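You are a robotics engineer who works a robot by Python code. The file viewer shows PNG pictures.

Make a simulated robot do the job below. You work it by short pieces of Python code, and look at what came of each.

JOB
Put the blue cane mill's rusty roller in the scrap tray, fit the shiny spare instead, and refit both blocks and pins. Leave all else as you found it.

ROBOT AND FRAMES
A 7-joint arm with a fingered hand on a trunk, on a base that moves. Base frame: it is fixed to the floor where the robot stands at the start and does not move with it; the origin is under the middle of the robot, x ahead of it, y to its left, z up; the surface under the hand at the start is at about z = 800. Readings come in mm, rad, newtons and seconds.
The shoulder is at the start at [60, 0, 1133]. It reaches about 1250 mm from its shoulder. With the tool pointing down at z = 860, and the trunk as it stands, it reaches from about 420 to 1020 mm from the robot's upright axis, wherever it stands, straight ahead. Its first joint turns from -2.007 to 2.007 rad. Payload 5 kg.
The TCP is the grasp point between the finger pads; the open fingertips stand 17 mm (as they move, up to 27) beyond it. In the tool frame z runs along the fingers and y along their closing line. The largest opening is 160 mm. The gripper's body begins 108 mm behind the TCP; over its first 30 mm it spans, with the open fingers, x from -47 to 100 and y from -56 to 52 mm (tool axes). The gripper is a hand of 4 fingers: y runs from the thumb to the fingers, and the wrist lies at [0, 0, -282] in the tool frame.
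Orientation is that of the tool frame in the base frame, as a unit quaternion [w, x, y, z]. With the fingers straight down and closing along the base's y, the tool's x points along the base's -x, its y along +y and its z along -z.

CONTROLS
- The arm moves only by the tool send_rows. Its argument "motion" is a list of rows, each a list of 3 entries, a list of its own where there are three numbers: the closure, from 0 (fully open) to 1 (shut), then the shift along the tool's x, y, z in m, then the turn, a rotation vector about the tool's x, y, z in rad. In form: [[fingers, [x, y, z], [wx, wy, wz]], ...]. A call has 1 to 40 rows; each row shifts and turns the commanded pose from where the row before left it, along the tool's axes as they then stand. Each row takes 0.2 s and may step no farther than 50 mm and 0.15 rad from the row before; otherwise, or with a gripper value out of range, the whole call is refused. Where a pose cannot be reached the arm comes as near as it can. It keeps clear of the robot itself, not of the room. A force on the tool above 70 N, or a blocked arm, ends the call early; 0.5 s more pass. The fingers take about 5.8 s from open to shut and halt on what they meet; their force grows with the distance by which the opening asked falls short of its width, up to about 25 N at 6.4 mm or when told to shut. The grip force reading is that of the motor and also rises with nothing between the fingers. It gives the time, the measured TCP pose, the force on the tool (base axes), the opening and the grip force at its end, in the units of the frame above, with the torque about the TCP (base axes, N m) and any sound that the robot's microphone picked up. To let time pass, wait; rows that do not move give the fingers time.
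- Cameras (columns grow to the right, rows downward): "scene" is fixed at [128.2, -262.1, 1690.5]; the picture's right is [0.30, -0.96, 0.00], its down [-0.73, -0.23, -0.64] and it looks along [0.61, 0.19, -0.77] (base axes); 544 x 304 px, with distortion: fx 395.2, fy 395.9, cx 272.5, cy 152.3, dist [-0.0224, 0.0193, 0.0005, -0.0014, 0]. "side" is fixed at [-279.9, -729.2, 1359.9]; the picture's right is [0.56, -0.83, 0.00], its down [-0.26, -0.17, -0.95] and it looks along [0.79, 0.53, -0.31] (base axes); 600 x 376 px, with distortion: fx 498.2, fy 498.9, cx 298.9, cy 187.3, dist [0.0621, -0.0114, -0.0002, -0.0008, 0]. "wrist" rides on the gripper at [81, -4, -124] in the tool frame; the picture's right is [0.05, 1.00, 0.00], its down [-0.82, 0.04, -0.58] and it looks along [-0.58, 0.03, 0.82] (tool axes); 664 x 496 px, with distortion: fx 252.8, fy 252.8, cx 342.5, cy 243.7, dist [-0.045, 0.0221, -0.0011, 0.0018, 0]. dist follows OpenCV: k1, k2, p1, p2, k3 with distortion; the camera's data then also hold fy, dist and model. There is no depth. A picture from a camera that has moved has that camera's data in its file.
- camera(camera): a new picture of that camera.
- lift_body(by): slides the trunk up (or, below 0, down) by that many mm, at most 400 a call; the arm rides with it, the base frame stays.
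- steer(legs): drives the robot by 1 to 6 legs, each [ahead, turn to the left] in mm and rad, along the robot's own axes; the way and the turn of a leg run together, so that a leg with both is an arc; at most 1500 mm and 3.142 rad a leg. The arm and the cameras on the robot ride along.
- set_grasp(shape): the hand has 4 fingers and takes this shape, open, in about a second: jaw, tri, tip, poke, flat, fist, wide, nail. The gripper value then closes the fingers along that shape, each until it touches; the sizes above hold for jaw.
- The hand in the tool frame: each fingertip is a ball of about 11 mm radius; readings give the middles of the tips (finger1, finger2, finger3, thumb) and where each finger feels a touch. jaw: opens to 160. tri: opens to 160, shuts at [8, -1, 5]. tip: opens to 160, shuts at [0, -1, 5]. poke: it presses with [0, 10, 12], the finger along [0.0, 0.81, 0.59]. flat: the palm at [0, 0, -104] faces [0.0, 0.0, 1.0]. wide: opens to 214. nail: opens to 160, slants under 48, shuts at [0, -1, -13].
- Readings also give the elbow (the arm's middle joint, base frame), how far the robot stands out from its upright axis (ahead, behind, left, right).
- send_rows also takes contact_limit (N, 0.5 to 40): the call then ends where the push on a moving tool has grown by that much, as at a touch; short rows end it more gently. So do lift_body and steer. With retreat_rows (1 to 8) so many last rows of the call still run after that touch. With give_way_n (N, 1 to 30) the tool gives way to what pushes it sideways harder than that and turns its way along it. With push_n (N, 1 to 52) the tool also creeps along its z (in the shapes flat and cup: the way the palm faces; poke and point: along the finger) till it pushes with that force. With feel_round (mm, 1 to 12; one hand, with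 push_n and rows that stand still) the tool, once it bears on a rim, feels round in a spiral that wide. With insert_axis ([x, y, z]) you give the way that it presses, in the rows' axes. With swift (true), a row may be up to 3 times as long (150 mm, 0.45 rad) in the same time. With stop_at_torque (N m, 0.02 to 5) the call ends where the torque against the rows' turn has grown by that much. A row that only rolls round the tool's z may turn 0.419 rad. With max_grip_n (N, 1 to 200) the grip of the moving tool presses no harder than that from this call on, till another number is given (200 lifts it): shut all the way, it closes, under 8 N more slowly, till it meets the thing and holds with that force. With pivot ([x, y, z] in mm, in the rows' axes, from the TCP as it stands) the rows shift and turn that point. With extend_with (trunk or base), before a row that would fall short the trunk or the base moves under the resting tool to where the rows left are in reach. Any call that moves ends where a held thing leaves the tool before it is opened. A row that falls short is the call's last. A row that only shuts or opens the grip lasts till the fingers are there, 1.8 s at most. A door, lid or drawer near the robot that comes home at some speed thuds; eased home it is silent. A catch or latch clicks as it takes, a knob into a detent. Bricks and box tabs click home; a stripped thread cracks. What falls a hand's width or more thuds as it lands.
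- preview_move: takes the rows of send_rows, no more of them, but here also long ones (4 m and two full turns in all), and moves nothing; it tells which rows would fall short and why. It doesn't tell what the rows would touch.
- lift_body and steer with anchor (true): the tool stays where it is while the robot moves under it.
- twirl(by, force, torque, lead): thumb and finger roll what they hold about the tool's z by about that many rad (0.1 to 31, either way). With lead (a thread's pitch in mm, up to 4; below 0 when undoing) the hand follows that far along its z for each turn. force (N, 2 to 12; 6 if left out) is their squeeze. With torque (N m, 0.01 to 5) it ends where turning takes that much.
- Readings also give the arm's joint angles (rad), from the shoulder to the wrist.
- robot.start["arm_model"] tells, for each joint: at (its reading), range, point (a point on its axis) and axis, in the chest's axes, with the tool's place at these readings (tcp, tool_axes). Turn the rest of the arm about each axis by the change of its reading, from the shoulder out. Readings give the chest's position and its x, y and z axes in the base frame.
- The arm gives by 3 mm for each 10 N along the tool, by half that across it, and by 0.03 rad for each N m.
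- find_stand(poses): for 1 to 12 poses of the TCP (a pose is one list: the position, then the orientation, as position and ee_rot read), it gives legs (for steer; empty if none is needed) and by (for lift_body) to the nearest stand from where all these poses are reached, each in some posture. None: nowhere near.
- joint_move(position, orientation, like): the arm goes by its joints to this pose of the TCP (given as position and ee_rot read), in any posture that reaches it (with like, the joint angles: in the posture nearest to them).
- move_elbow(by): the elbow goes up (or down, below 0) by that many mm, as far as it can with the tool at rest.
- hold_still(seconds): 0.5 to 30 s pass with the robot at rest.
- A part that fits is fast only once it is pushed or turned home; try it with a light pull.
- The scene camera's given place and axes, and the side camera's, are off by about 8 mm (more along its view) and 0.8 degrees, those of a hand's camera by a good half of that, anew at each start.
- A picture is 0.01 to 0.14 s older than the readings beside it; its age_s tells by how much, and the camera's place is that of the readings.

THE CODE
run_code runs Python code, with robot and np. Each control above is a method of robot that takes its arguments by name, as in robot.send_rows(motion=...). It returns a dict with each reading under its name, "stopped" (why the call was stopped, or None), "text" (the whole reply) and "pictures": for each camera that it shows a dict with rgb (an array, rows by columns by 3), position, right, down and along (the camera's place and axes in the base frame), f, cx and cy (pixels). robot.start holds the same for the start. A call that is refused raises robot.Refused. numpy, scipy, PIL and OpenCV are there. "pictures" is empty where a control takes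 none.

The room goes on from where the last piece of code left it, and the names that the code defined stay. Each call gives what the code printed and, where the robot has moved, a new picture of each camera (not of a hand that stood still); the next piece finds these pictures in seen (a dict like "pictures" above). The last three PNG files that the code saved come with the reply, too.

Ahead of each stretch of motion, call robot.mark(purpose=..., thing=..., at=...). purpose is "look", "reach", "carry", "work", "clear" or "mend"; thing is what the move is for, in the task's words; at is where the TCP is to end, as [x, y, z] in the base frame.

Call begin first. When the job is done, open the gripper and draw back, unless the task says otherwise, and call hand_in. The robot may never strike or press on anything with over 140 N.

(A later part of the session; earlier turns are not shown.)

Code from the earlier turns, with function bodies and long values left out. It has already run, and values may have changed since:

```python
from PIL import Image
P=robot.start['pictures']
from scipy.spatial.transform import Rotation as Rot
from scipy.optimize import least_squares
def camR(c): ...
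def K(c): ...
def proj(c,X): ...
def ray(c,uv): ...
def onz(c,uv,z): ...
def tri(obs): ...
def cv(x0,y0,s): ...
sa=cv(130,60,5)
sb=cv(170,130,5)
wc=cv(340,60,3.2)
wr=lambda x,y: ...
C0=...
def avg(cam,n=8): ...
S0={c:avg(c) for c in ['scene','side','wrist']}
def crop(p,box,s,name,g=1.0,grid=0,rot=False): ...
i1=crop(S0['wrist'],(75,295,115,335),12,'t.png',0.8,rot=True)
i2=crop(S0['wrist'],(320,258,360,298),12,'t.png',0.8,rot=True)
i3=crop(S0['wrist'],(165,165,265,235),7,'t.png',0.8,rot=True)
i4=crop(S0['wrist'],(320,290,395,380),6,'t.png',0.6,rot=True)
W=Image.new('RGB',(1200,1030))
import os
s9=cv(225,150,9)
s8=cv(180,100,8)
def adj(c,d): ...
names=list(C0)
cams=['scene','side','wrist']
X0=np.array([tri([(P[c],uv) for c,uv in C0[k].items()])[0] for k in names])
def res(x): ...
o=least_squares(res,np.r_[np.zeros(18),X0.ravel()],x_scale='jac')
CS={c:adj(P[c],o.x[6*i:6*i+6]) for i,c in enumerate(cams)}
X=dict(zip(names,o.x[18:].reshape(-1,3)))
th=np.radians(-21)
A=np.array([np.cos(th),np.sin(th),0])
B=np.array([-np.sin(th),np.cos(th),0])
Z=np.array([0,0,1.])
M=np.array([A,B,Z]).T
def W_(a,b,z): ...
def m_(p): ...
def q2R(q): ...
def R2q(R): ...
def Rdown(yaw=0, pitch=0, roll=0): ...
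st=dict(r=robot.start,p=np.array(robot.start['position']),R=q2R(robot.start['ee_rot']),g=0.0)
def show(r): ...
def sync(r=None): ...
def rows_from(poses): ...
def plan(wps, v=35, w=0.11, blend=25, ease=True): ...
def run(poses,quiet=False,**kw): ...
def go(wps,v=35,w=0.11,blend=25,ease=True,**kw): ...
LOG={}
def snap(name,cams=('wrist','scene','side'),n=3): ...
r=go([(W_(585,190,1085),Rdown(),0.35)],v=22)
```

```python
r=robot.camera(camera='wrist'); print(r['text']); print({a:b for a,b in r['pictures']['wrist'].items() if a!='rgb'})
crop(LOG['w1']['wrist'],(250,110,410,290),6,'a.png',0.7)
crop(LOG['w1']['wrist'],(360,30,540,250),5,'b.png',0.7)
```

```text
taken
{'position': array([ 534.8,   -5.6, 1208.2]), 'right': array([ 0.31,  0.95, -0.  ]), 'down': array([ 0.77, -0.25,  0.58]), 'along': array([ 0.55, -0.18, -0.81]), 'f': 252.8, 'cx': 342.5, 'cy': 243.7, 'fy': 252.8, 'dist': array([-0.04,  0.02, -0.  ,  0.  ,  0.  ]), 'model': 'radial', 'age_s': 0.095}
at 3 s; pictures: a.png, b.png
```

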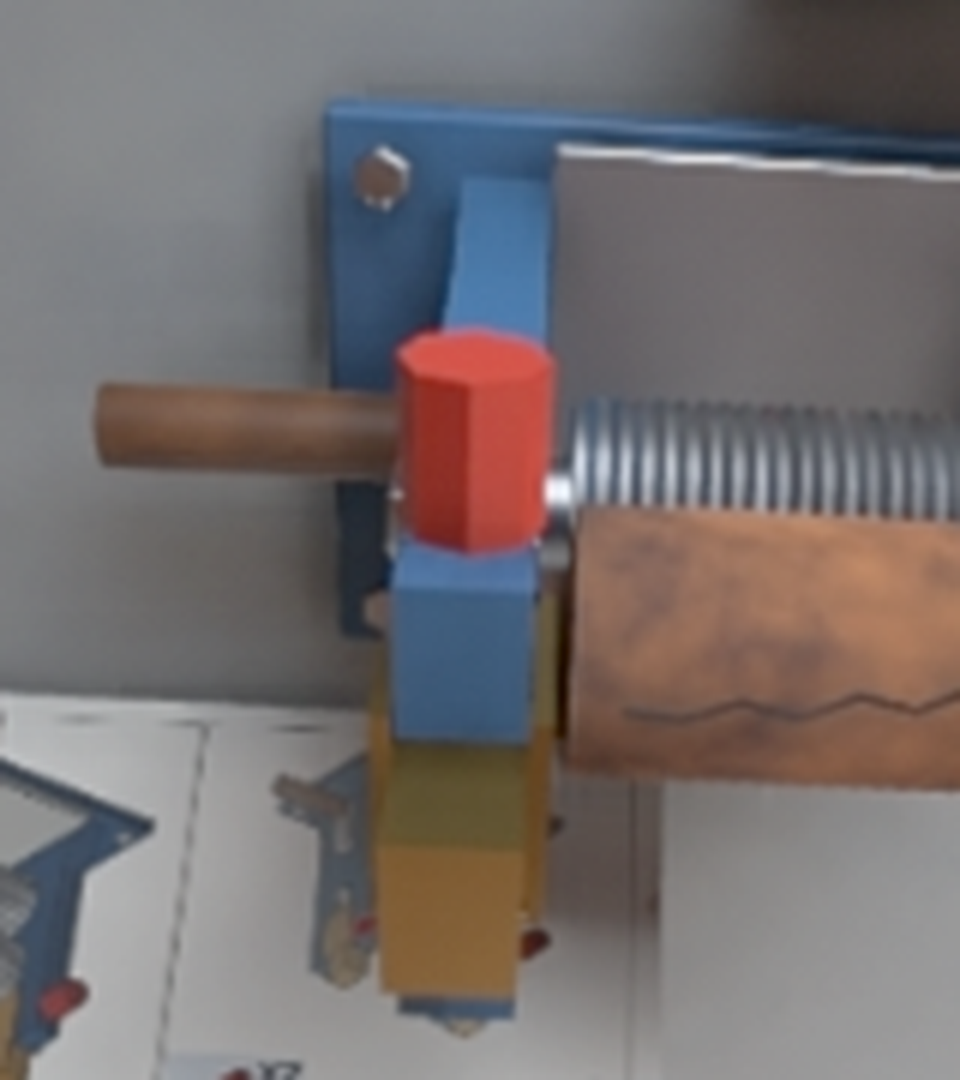

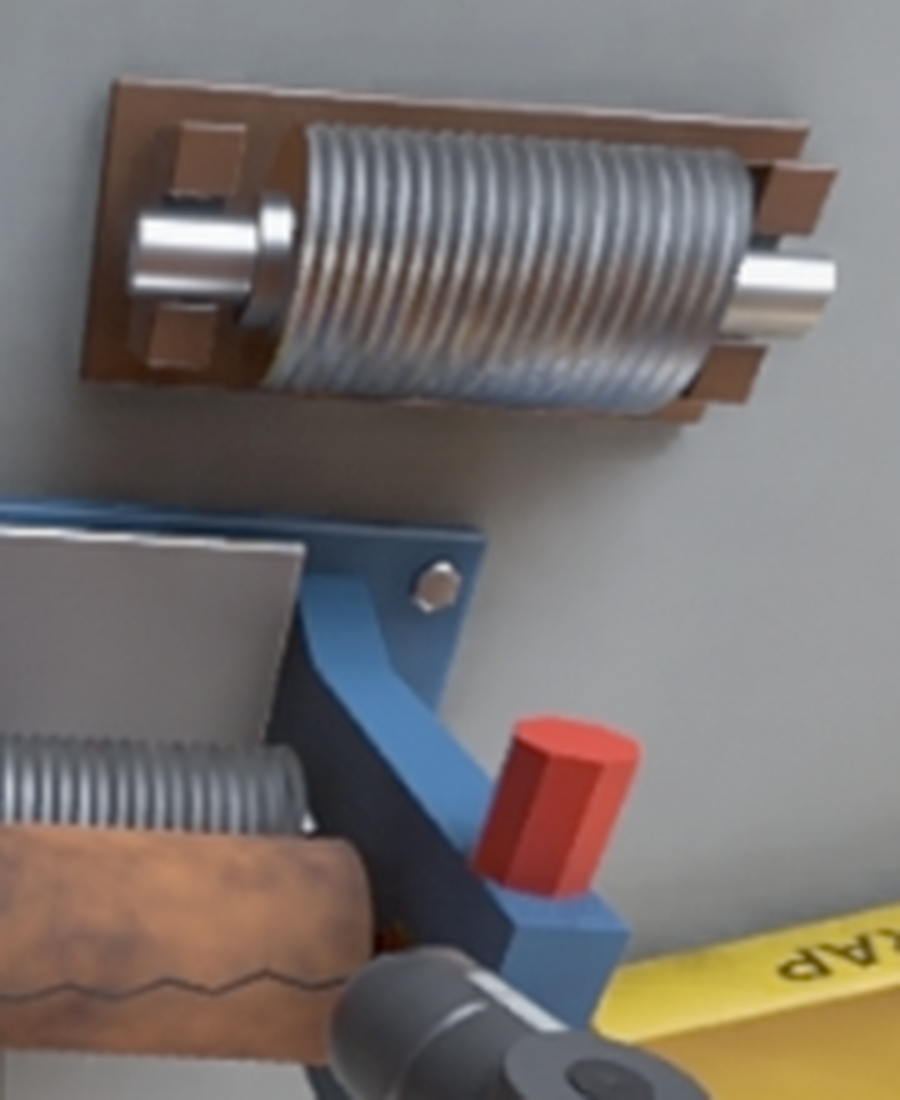

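```python
R0=q2R(robot.start['ee_rot']);p0=np.array(robot.start['position'])
RCT=camR(P['wrist'])@R0; pCT=R0.T@(P['wrist']['position']-p0)
def tcp_of(c):
    R=camR(c).T@RCT; return c['position']-R@pCT,R
def where():
    p,R=tcp_of(robot.camera(camera='wrist')['pictures']['wrist'])
    print('rest abz',m_(p),'rot',np.degrees(m_(Rot.from_matrix(R@Rdown().T).as_rotvec())),'| cmd',m_(st['p']),np.degrees(m_(Rot.from_matrix(st['R']@Rdown().T).as_rotvec())));return p,R
where()
def adjc(c,d):  # correction in the camera's own axes
    c=dict(c);R=camR(c);c['position']=c['position']+R.T@d[:3]
    c['right'],c['down'],c['along']=Rot.from_rotvec(d[3:6]).as_matrix().T@R;return c
OBS={k:{('start',c):uv for c,uv in v.items()} for k,v in C0.items()}
def add(view,d):
    for k,uv in d.items(): OBS.setdefault(k,{})[view]=uv
a6=cv(250,110,6);b5=cv(360,30,5)
add(('w1','wrist'),dict(boltFR=a6(381,180),boltFL=b5(439,586),baseFR=a6(328,105),crank=a6(100,424),standFR=b5(115,81),standBR=b5(81,381),
 postRF_FR=a6(393,588),postRF_FL=a6(535,594),knobR_FL=a6(523,850),postLF_FR=b5(513,925),postLF_FL=b5(629,932),pinR=a6(475,356),pinL=b5(577,740)))
def BA():
    global DC,X
    names=[k for k in OBS if len(OBS[k])>1]
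    X0=np.array([tri([(LOG[v][c],uv) for (v,c),uv in OBS[k].items()])[0] for k in names])
    views=sorted({v for k in names for v in OBS[k]})
    idx={v:[i for i,k in enumerate(names) if v in OBS[k]] for v in views}
    uvs={v:np.array([OBS[names[i]][v] for i in idx[v]]) for v in views}
    def res(x):
        Xs=x[18:].reshape(-1,3);r=[]
        for v in views:
            i=cams.index(v[1]);r.append(((proj(adjc(LOG[v[0]][v[1]],x[6*i:6*i+6]),Xs[idx[v]])-uvs[v])/.35).ravel())
        for i,s in enumerate([1,1,.55]): r+=[x[6*i:6*i+3]/(6*s),x[6*i+3:6*i+6]/(0.01*s)]
        return np.concatenate(r)
    o=least_squares(res,np.r_[np.zeros(18),X0.ravel()],x_scale='jac')
    print(o.cost,len(o.fun)-len(o.x),o.x[:18].reshape(3,6)*[1,1,1,57.3,57.3,57.3])
    DC=dict(zip(cams,o.x[:18].reshape(3,6)));X=dict(zip(names,o.x[18:].reshape(-1,3)))
    for k in names: print(k,m_(X[k]),len(OBS[k]))
BA()
def cam(v,c='wrist'): return adjc(LOG[v][c],DC[c])
Rp=Rdown(roll=22.5); print(m_(Rp.T))
```

```text
rest abz [ 582.5   191.01 1084.67] rot [-0.11 -0.34  0.05] | cmd [ 585.  190. 1085.] [0. 0. 0.]
33.59866284860088 68 [[10.87 -0.03 -8.32 -0.73 -0.03  0.47]
 [ 2.56  2.28  8.38  0.33  0.27  0.21]
 [ 2.66 -2.8  -1.41 -0.07  0.02  0.22]]
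boltFR [590.29 150.62 819.54] 4
boltBR [710.02 150.24 819.21] 3
boltFL [590.01 349.78 820.97] 3
baseFR [576.67 136.84 813.  ] 4
crank [649.44  80.68 839.09] 4
standFR [475.66 237.87 810.14] 4
standBR [542.93 238.   810.32] 4
cardBR [ 755.16 -183.03  805.02] 3
cardTR [ 904.7  -181.55 1063.93] 3
spareR [510.88 243.72 845.1 ] 3
pinR [577.84 180.43 979.74] 3
pinL [578.47 318.06 980.1 ] 3
knobL_FR [ 634.56  304.11 1028.16] 2
knobL_FL [ 634.09  326.05 1029.79] 2
knobL_BR [ 665.04  306.16 1028.08] 2
postLF_FR [ 607.04  306.89 1000.86] 3
postLF_FL [ 606.49  328.58 1002.03] 3
postLB_BR [ 695.42  306.89 1001.35] 2
postRF_FR [ 606.72  169.62 1001.2 ] 3
postRF_FL [ 606.3   191.22 1002.02] 3
knobR_FL [ 635.66  190.96 1027.73] 3
axleR [651.54 167.99 936.16] 3
[[-1.   -0.    0.  ]
 [ 0.    0.92  0.38]
 [-0.    0.38 -0.92]]
at 3 s; pictures: none, as the robot has not moved
```

```python
PIN=np.array([0,-1,5.3])
tp=W_(590,318,979)-Rp@PIN-Rp[:,2]*55
pl=plan([(tp,Rp,0.68)],v=18,w=0.07)
print(robot.preview_move(motion=rows_from(pl))['text'])
r=run(pl);print(r['fingertips'],r['joint angles'])
snap('w2');where()
crop(LOG['w2']['wrist'],(170,130,420,340),4.5,'a.png',0.7)
crop(LOG['w2']['wrist'],(80,0,330,200),4.5,'b.png',0.7)
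```

```text
every row is in reach
fingertips at the last pose, as now bent (base frame): [[669.0, 178.0, 1097.0], [679.0, 121.0, 1052.0], [725.0, 157.0, 1097.0], [636.0, 9.0, 1006.0]]
t 5.7 stop: None | abz [ 590.88  295.69 1037.9 ] rot [22.41 -0.07  0.1 ] F [ 0.51 -0.77  0.1 ] T [ 0.02 -0.02  0.02] gap 50.3 gf 0.2
    joints allow a turn about the tool's z of : [4.887, -2.793]
[[29.2, 122.5, -12.6], [-0.1, 32.7, 4.6], [-30.0, 122.9, -13.2], [-0.4, -37.6, 3.7]] [0.48, 0.367, 0.496, 2.021, 0.309, 0.684, -1.463]
rest abz [ 590.07  294.4  1037.71] rot [22.25  0.04  0.1 ] | cmd [ 590.    295.85 1035.09] [22.5  0.   0. ]
at 6 s; pictures: scene, wrist, side, a.png, b.png
```

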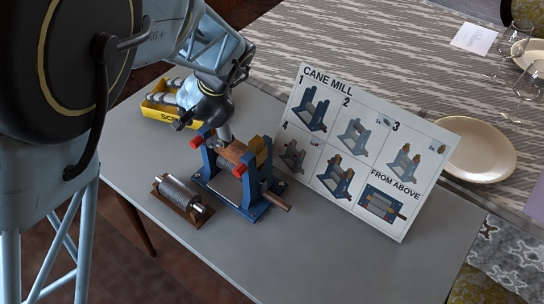

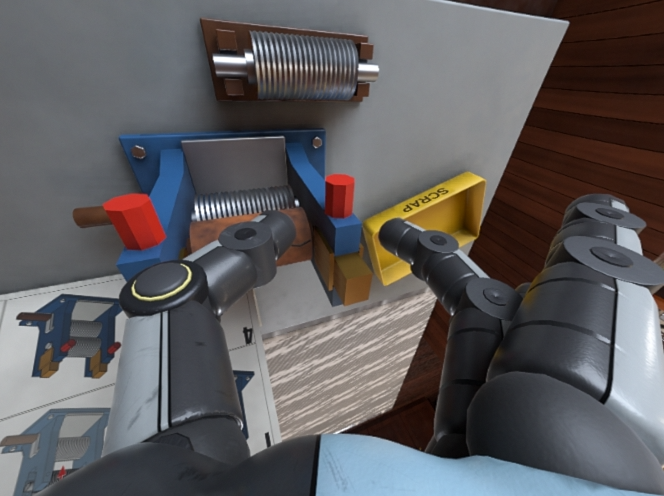

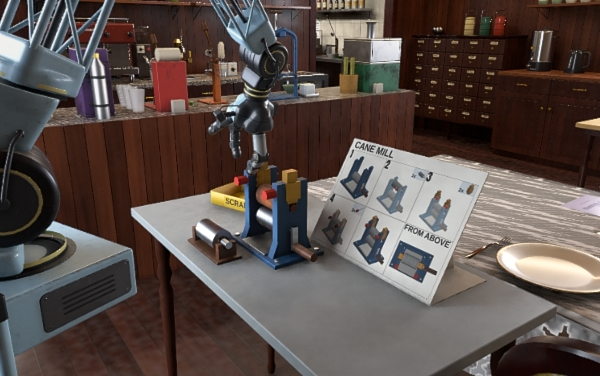

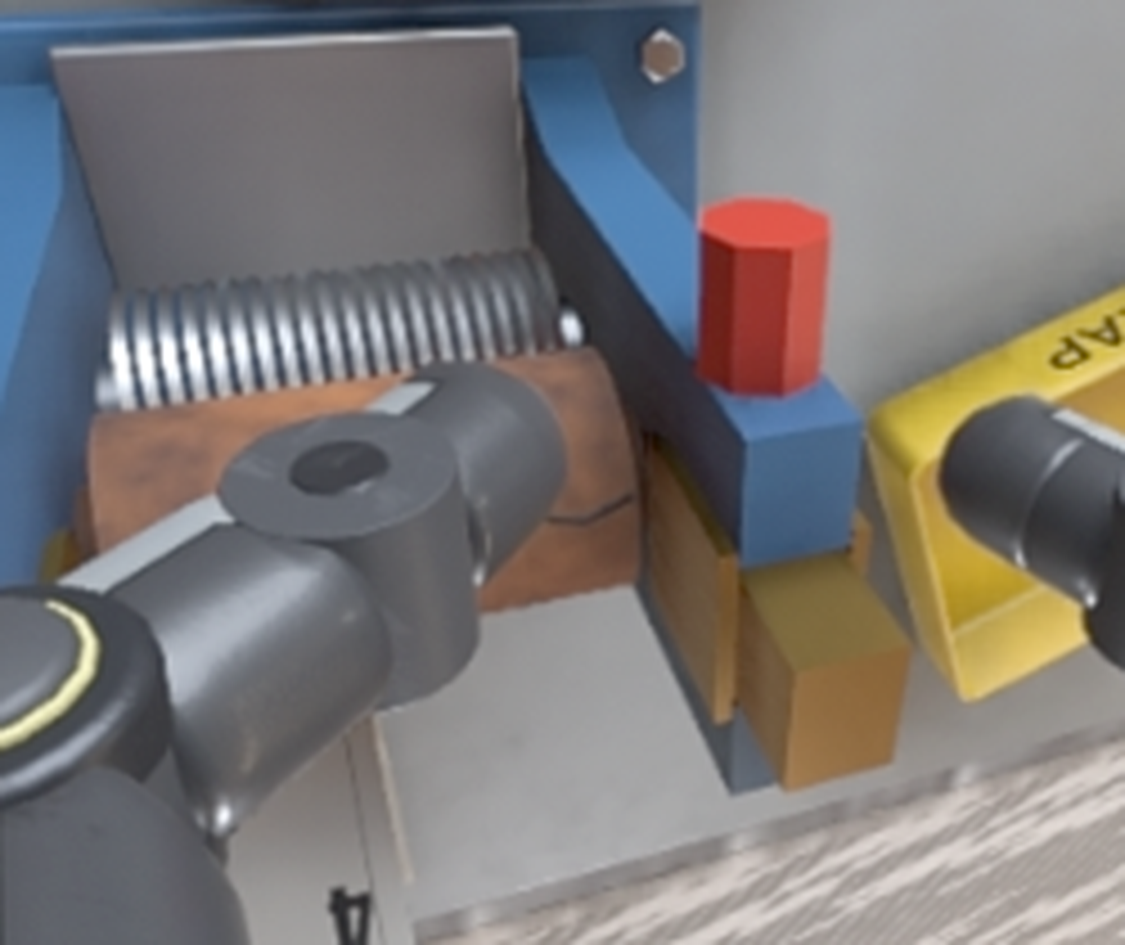

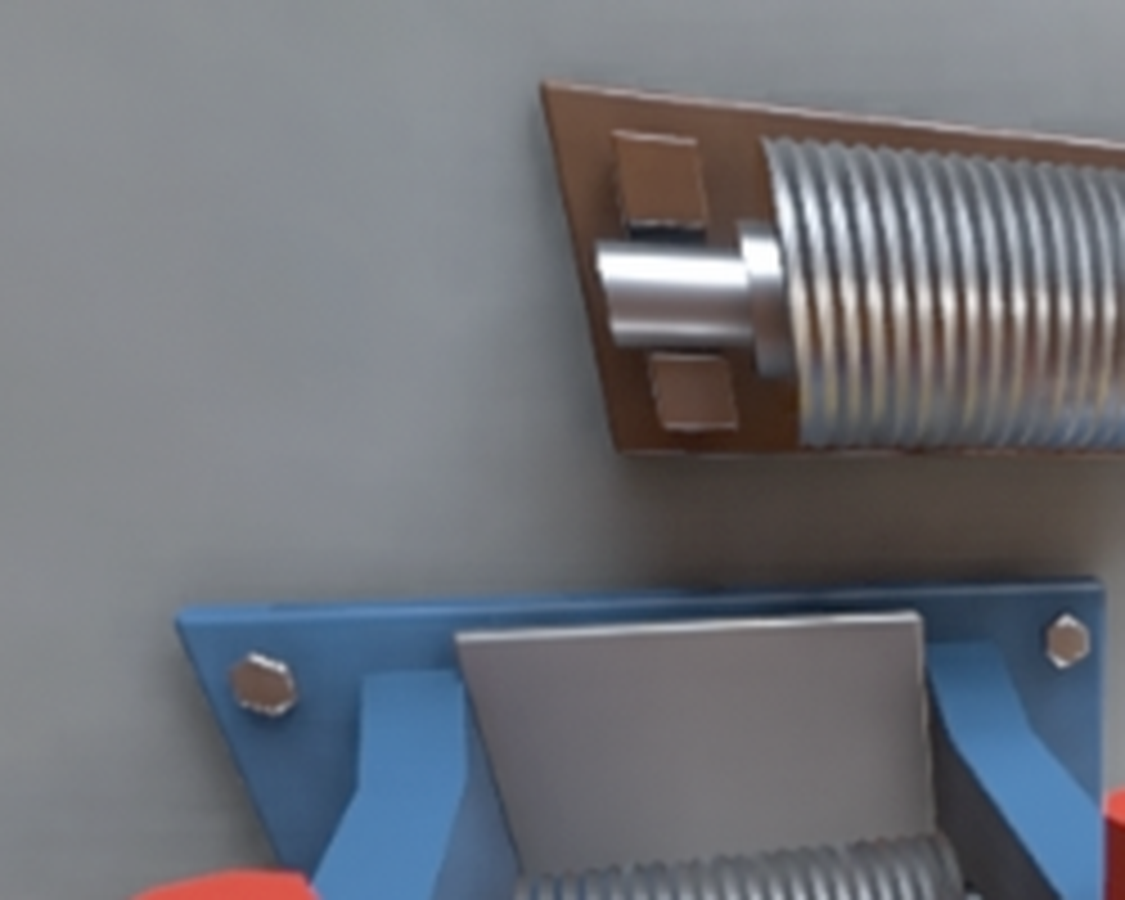

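```python
a_=cv(170,130,4.5);b_=cv(80,0,4.5)
add(('w2','wrist'),dict(boltFL=a_(661,56),pinL=a_(764,223),postLF_FR=a_(745,441),postLF_FL=a_(862,422),knobL_FR=a_(794,672),knobL_FL=a_(910,648),knobL_BR=a_(785,790),postLB_BR=a_(731,795),
 boltFR=b_(263,685),baseFR=b_(177,622),standFR=b_(543,83),standBR=b_(618,453),chuteR=b_(455,635),chuteL=b_(919,614),baseFL=b_(1104,589),
 st1=b_(612,132),st2=b_(695,139),st3=b_(663,429),st4=b_(738,427),footRR=b_(363,675),footLL=b_(993,644)))
add(('w1','wrist'),dict(chuteR=a6(558,147),chuteL=b5(305,545),baseFL=b5(487,538),st1=b5(179,123),st2=b5(247,126),st3=b5(148,365),st4=b5(210,367),footRR=a6(463,178),footLL=b5(363,578)))
add(('w1','wrist'),dict(baseFR=a6(327,113)))
add(('start','wrist'),dict(chuteR=wc(352,273),footRR=wc(295,268),baseFR=wc(247,208)))
add(('start','scene'),dict(chuteR=s8(465,860),chuteL=s8(211,681),baseFL=s8(87,622)))
BA()
c=cam('w2');p,R=tcp_of(LOG['w2']['wrist'])
def circ(c,Xc,rad,n=40):
    d=Xc-c['position'];L=np.linalg.norm(d);d/=L;u=np.cross(d,[0.3,0.2,1]);u/=np.linalg.norm(u);v=np.cross(d,u);t=np.linspace(0,2*np.pi,n)
    return Xc+rad*L/np.sqrt(L*L-rad*rad)*(np.outer(np.cos(t),u)+np.outer(np.sin(t),v))
from PIL import ImageDraw
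def over(c,box,s,name,lines,g=0.7):
    im=crop(c,box,s,name,g);D=ImageDraw.Draw(im)
    for l in lines:
        col=(0,255,0)
        if isinstance(l,tuple): l,col=l
        uv=(proj(c,l)+.5-box[:2])*s
        if len(uv)==1: D.ellipse([*(uv[0]-2),*(uv[0]+2)],fill=col)
        else: D.line([tuple(q) for q in uv],fill=col,width=1)
    im.save(name);return im
over(c,(250,160,440,290),6,'a.png',[circ(c,p+R@np.array(f),11) for f in LOG['w2']['r']['fingertips']]+[X['pinL']])
for i in range(3): where()
```

```text
38.40021349188639 111 [[ 11.87  -2.01 -10.38  -0.84  -0.08   0.43]
 [  4.35   1.47   5.97   0.29   0.2    0.23]
 [  3.    -1.78  -1.52   0.12  -0.03   0.13]]
boltFR [590.   150.25 819.52] 5
boltBR [709.63 149.81 819.21] 3
boltFL [589.1  349.06 821.45] 4
baseFR [577.29 136.57 812.66] 5
crank [649.24  80.31 839.02] 4
standFR [474.84 237.63 809.91] 5
standBR [542.45 237.89 809.92] 5
cardBR [ 755.43 -183.9   804.9 ] 3
cardTR [ 906.33 -181.78 1063.81] 3
spareR [510.37 243.35 845.11] 3
pinR [577.93 180.43 979.87] 3
pinL [577.78 317.39 980.81] 4
knobL_FR [ 636.07  306.74 1027.47] 3
knobL_FL [ 634.54  326.95 1029.97] 3
knobL_BR [ 665.26  307.05 1027.52] 3
postLF_FR [ 607.1   307.13 1000.92] 4
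postLF_FL [ 606.17  328.24 1002.58] 4
postLB_BR [ 695.54  307.45 1001.06] 3
postRF_FR [ 606.91  169.68 1001.32] 3
postRF_FL [ 606.45  191.3  1002.15] 3
knobR_FL [ 635.88  191.11 1027.86] 3
axleR [651.34 167.79 936.29] 3
chuteR [580.47 193.36 820.94] 4
chuteL [580.28 306.95 820.69] 3
baseFL [577.46 364.75 809.18] 3
st1 [484.06 249.09 846.04] 2
st2 [484.07 264.   850.4 ] 2
st3 [533.55 248.81 851.73] 2
st4 [532.98 264.23 852.36] 2
footRR [590.06 170.18 815.39] 3
footLL [590.29 328.8  814.67] 2
rest abz [ 590.07  294.4  1037.71] rot [22.25  0.04  0.1 ] | cmd [ 590.    295.85 1035.09] [22.5  0.   0. ]
rest abz [ 590.07  294.4  1037.71] rot [22.25  0.04  0.1 ] | cmd [ 590.    295.85 1035.09] [22.5  0.   0. ]
rest abz [ 590.07  294.4  1037.71] rot [22.25  0.04  0.1 ] | cmd [ 590.    295.85 1035.09] [22.5  0.   0. ]
at 6 s; pictures: a.png
```

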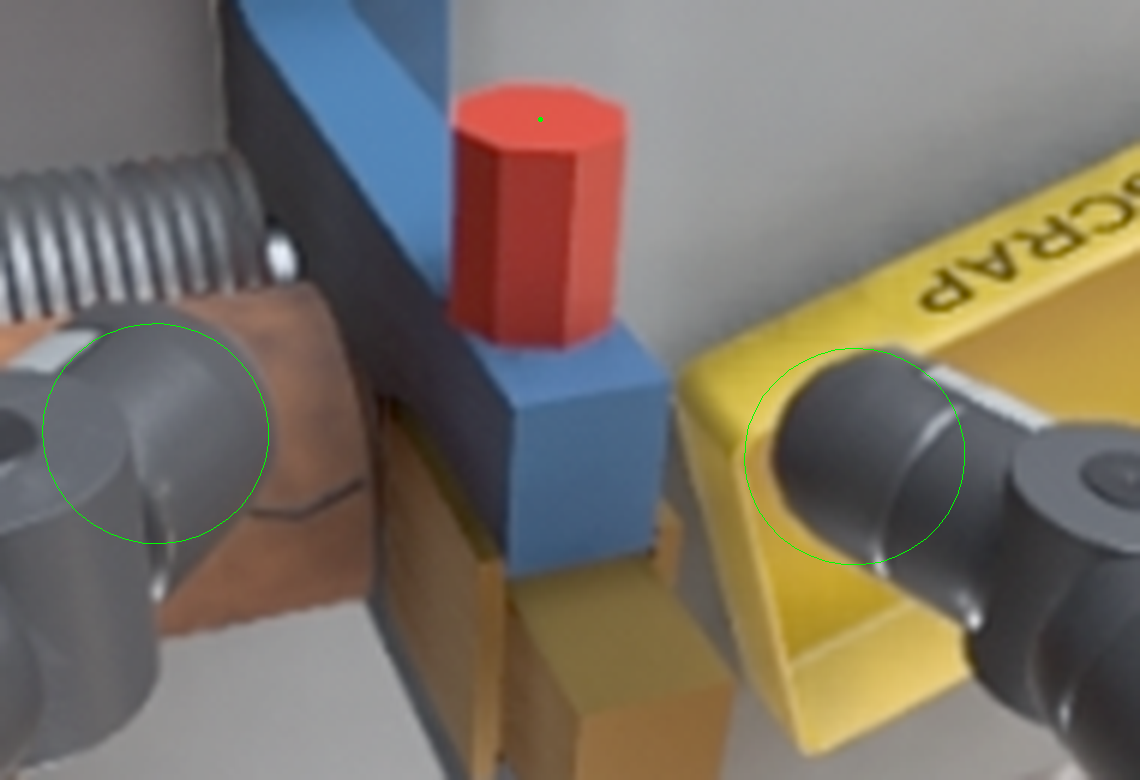

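```python
PIN=np.array([0,-1,5.5])
r=go([(W_(590.5,318,979.5)-Rp@PIN,Rp,0.78)],v=12);print(r['fingertips'])
snap('w3');p,R=where();print('pinch',m_(p+R@PIN))
def octa(a0,a1,b,z,rad=12,ph=0):
    t=np.radians(np.arange(9)*45+ph);L=[np.array([W_(a,b+rad*np.cos(u),z+rad*np.sin(u)) for u in t]) for a in (a0,a1)];return L
c=cam('w3')
over(c,(250,160,440,330),6,'a.png',[circ(c,p+R@np.array(f),11) for f in r['fingertips']]+octa(578,606,317.6,980.4))
```

```text
t 7.5 stop: None | abz [592.03 318.09 984.7 ] rot [22.39  0.05  0.1 ] F [0.5  0.09 0.4 ] T [0.02 0.04 0.01] gap 34.3 gf 0.0
    joints allow a turn about the tool's z of : [5.061, -2.793]
[[30.0, 119.5, -10.4], [0.1, 27.1, 6.4], [-29.8, 121.0, -9.4], [-0.3, -29.5, 4.0]]
rest abz [591.86 317.11 986.95] rot [22.24  0.13  0.02] | cmd [590.5  316.82 984.96] [22.5  0.   0. ]
pinch [591.85 318.26 981.48]
at 8 s; pictures: scene, wrist, side, a.png
```

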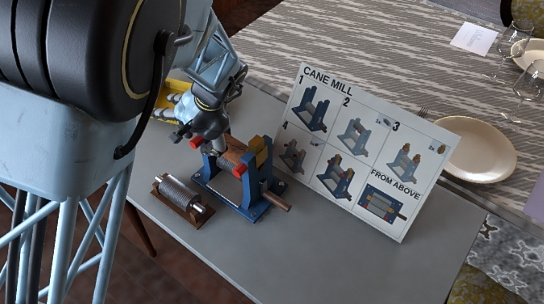

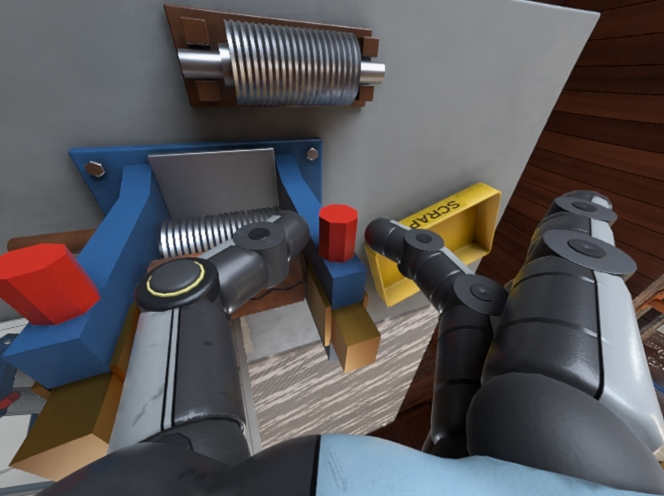

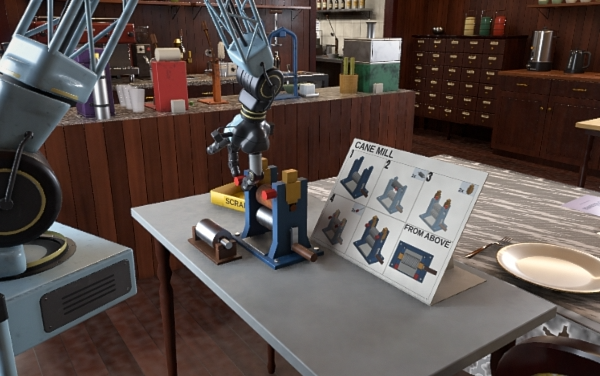

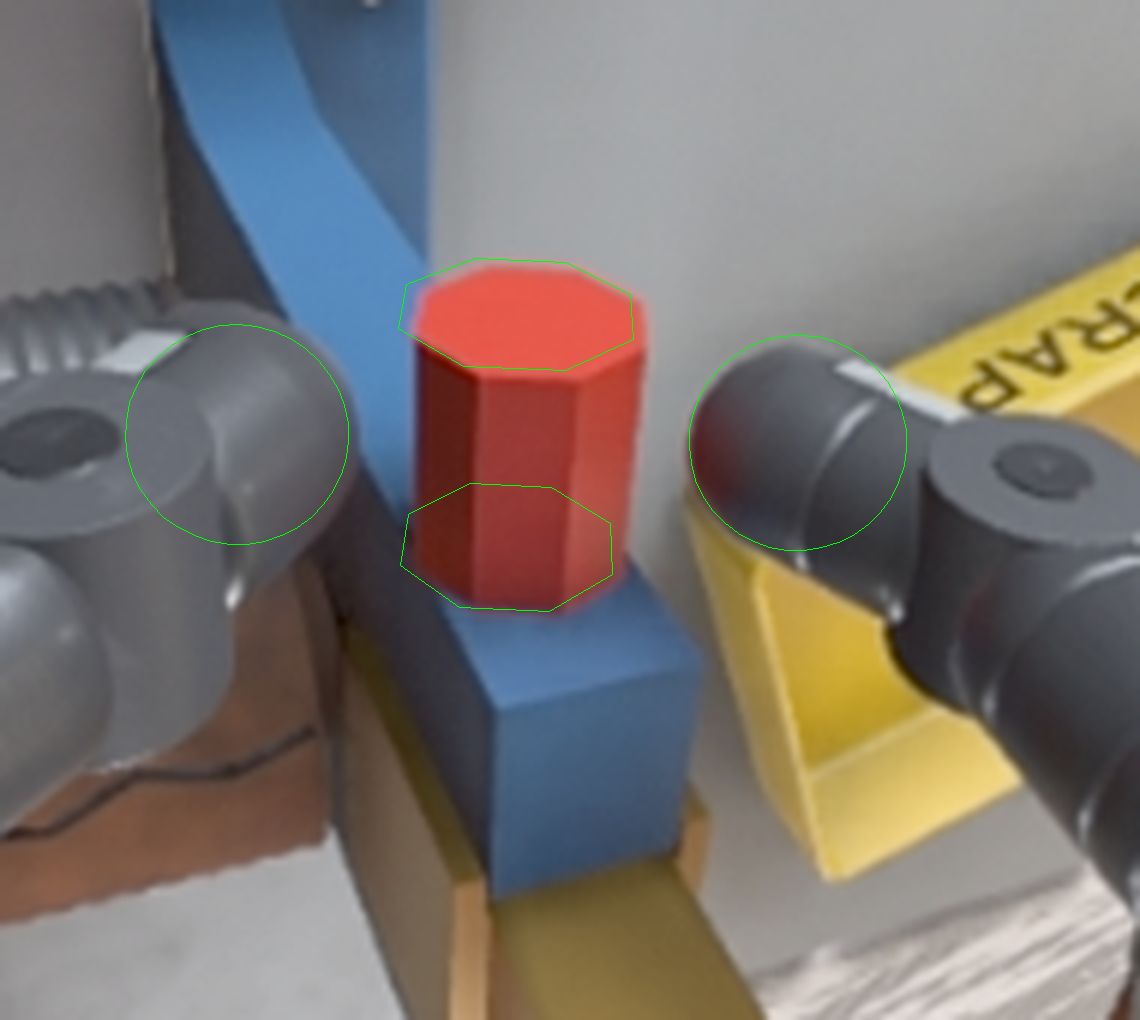

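```python
def grip(g,n=1,**kw):
    r=run([(st['p'],st['R'],g)]*n,**kw);print(r['fingertips']);return r
r=grip(1.0,3,max_grip_n=18);print(r['text'])
snap('w4',('wrist',));p,R=where()
c=cam('w4')
over(c,(250,160,440,330),6,'a.png',[circ(c,p+R@np.array(f),11) for f in r['fingertips']]+octa(578,606,317.6,980.4))
```

```text
t 9.1 stop: None | abz [592.16 318.03 984.8 ] rot [22.41 -0.07  0.1 ] F [0.21 0.29 0.2 ] T [ 0.    0.   -0.01] gap 18.5 gf 18.2
    mean force : [-0.13, -0.25, 0.05]
    touch : [None, [-0.9, 10.2, 5.5], None, [-0.2, -12.6, 4.9]]
    joints allow a turn about the tool's z of : [5.061, -2.793]
[[30.3, 108.2, -1.9], [0.3, 16.7, 5.8], [-30.2, 108.2, -2.3], [0.2, -21.8, 4.0]]
clock: 9.1
position: [666.8, 84.7, 984.8]
ee_rot: [0.036, 0.178, 0.965, 0.191]
contact_force: [0.3, 0.2, 0.2]
mean force: [-0.13, -0.25, 0.05]
ft_torque: [0.0, 0.0, -0.01]
finger_gap: 18.5
grip_force: 18.2
shape: tip
fingertips: [[30.3, 108.2, -1.9], [0.3, 16.7, 5.8], [-30.2, 108.2, -2.3], [0.2, -21.8, 4.0]]
touch: [-, [-0.9, 10.2, 5.5], -, [-0.2, -12.6, 4.9]]
joint angles: [0.428, 0.457, 0.487, 2.032, 0.288, 0.574, -1.44]
elbow: [298.6, -86.0, 1563.3]
joints allow a turn about the tool's z of: [5.061, -2.793]
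trunk travel left (down, up): [-488.0, 502.0]
robot x, y, heading: [-0.3, 1.7, -0.004]
stands out: [746.0, 310.0, 350.0, 350.0]
chest position: [0.0, -0.1, 1132.6]
chest axes: [[1.0, 0.0, -0.0001], [0.0, 1.0, 0.0], [0.0001, 0.0, 1.0]]
rest abz [592.   317.01 987.12] rot [22.25  0.09  0.01] | cmd [590.5  316.82 984.96] [22.5  0.   0. ]
at 9 s; pictures: scene, wrist, side, a.png
```

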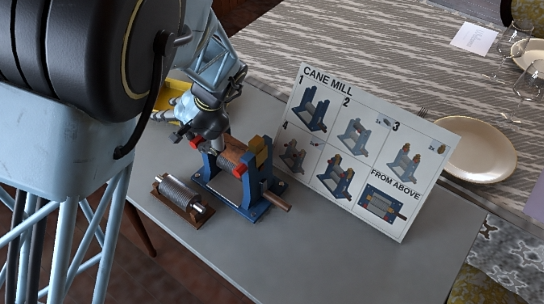

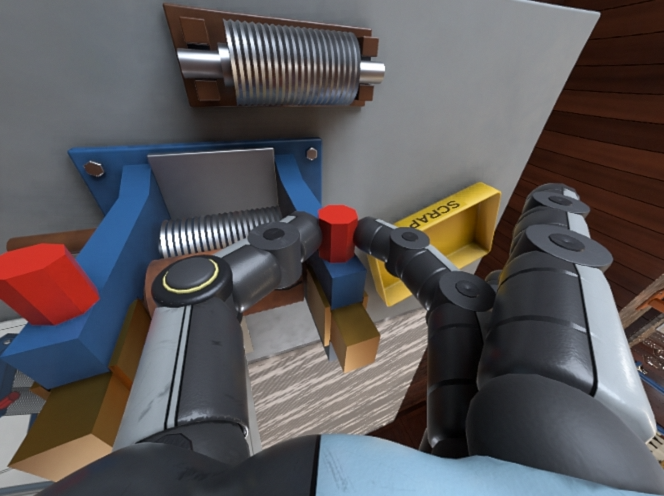

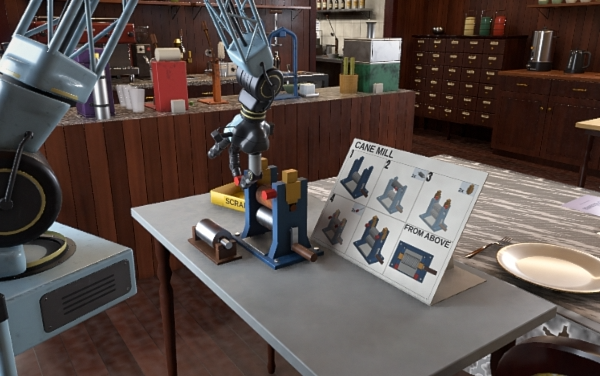

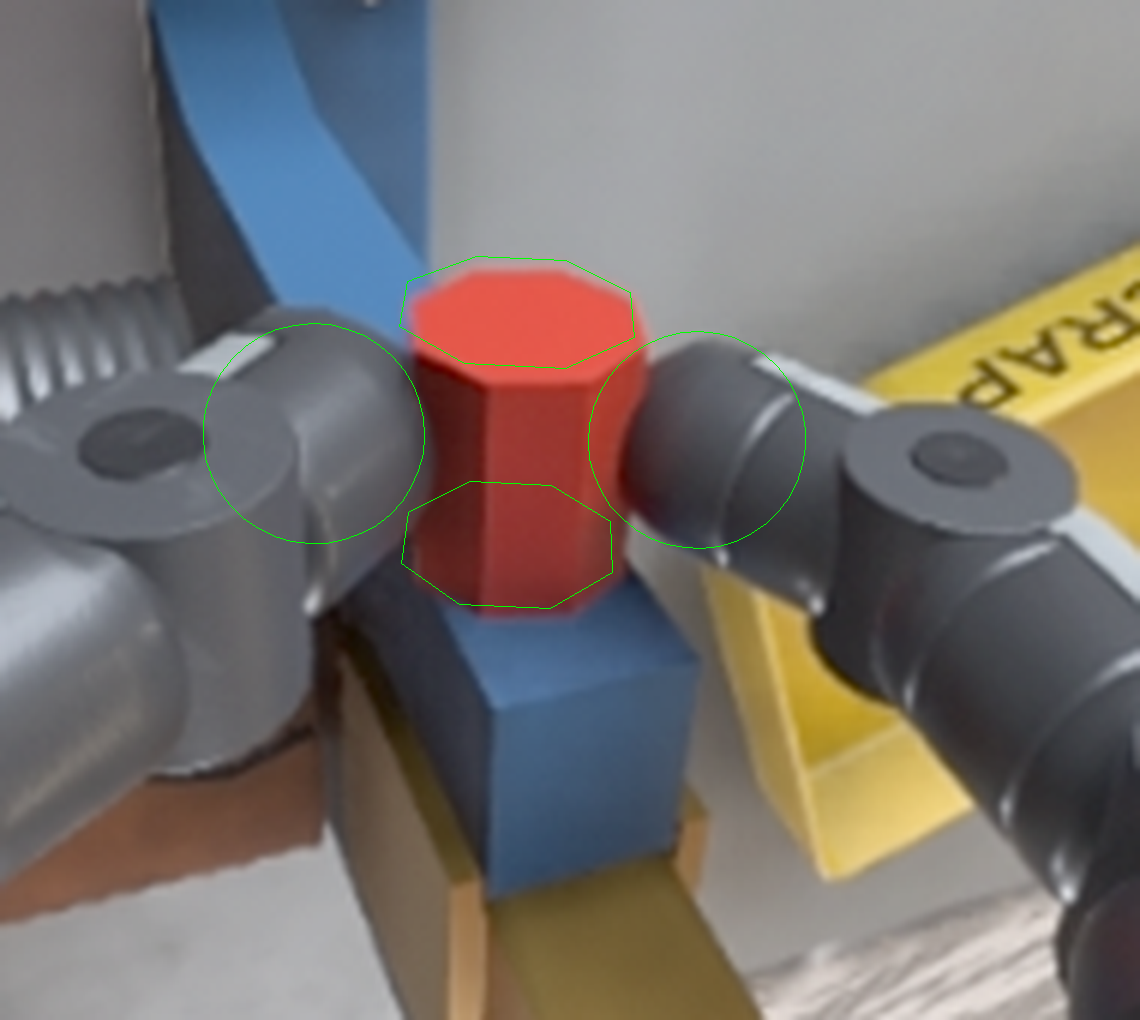

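```python
pinL_home=st['p'].copy()
robot.mark(purpose='work',thing='left pin',at=list(st['p']-A*115))
r=go([(st['p']-A*66,None,None)],v=6,contact_limit=14);print(r['fingertips'])
snap('w5');p,R=where()
crop(LOG['w5']['wrist'],(260,190,420,400),5,'a.png',0.7)
crop(LOG['w5']['side'],(200,140,320,230),8,'b.png',0.7)
```

```text
t 12.5 stop: None | abz [524.38 318.8  985.4 ] rot [22.41 -0.07  0.1 ] F [ 0.59 -0.42 -0.4 ] T [-0.02 -0.01 -0.01] gap 18.6 gf 17.7
    touch : [None, [0.0, 9.8, 5.2], None, [-0.2, -12.3, 5.3]]
    joints allow a turn about the tool's z of : [5.061, -2.967]
[[30.7, 102.9, 0.7], [0.3, 16.7, 5.8], [-29.9, 102.3, 0.9], [0.3, -22.3, 2.2]]
rest abz [523.94 318.26 986.4 ] rot [22.31 -0.    0.04] | cmd [524.5  316.82 984.96] [22.5  0.   0. ]
at 13 s; pictures: scene, wrist, side, a.png, b.png
```

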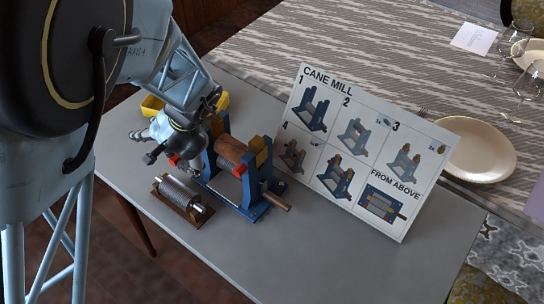

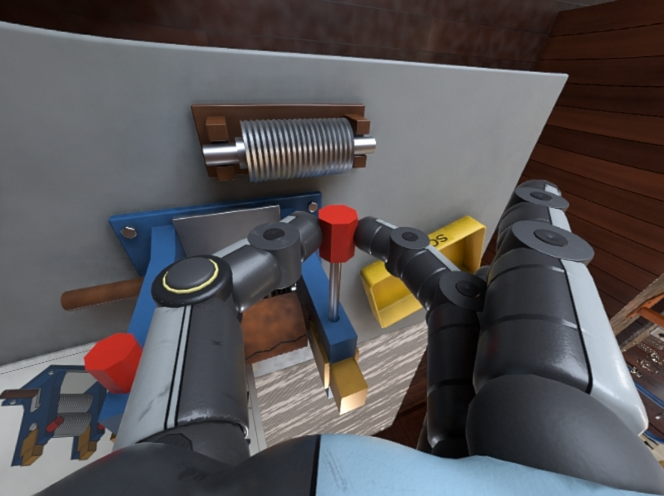

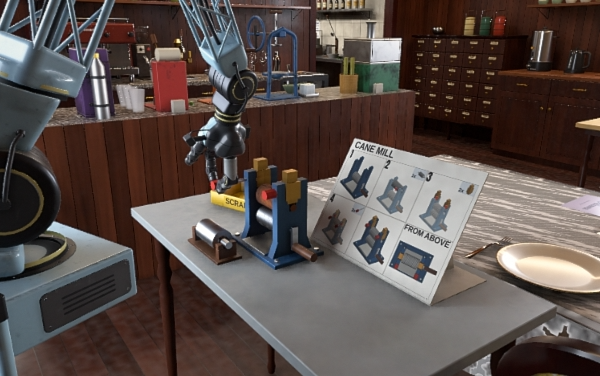

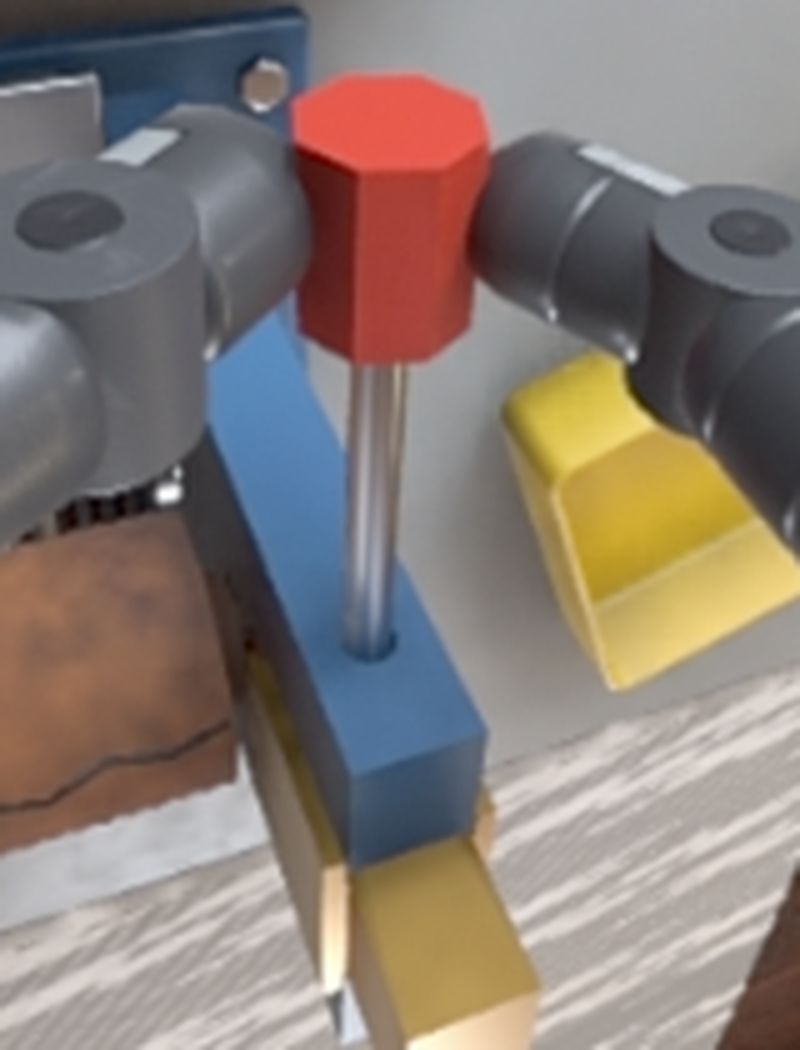

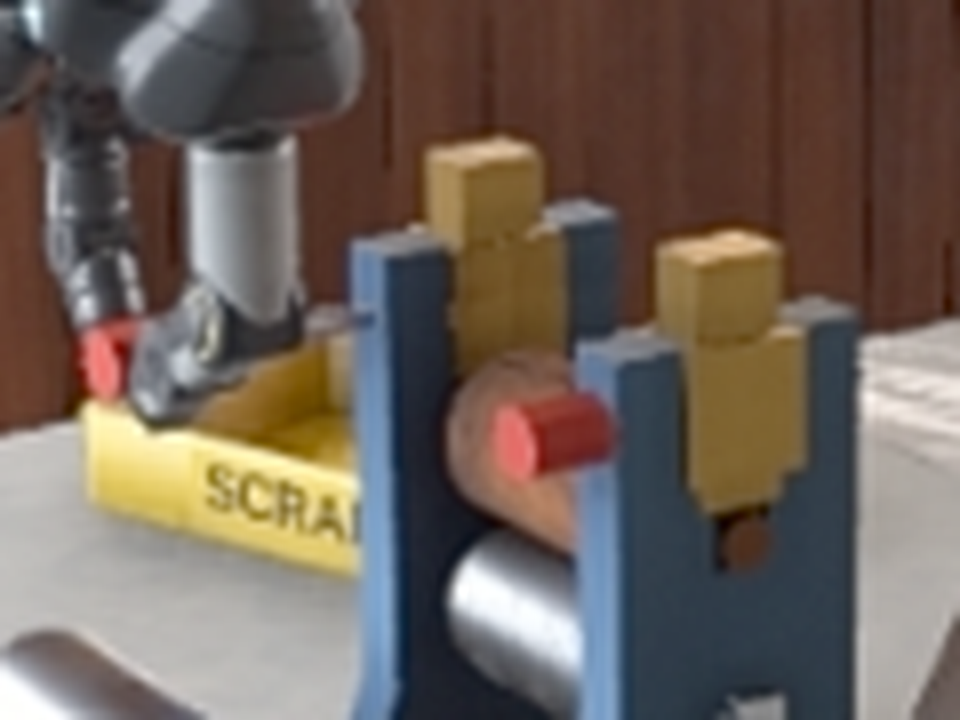

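```python
r=go([(st['p']-A*49,None,None)],v=10);print(r['fingertips'])
snap('w6');p,R=where()
crop(LOG['w6']['wrist'],(280,195,400,390),6,'a.png',0.7)
crop(LOG['w6']['side'],(180,140,300,230),8,'b.png',0.7)
crop(LOG['w6']['scene'],(130,110,250,200),8,'c.png',0.7)
```

```text
t 14.4 stop: None | abz [475.23 317.92 984.6 ] rot [22.41 -0.07  0.1 ] F [ 0.49  0.4  -0.3 ] T [ 0.   -0.04 -0.01] gap 18.6 gf 17.6
    touch : [None, [0.6, 11.3, 4.9], None, [-0.8, -12.0, 4.4]]
    joints allow a turn about the tool's z of : [4.887, -2.967]
[[30.7, 102.9, 0.7], [0.3, 16.7, 5.8], [-29.9, 102.3, 0.9], [0.3, -22.3, 2.2]]
rest abz [475.6  316.25 985.65] rot [22.34 -0.02  0.03] | cmd [475.5  316.82 984.96] [22.5  0.   0. ]
at 14 s; pictures: scene, wrist, side, a.png, b.png, c.png
```

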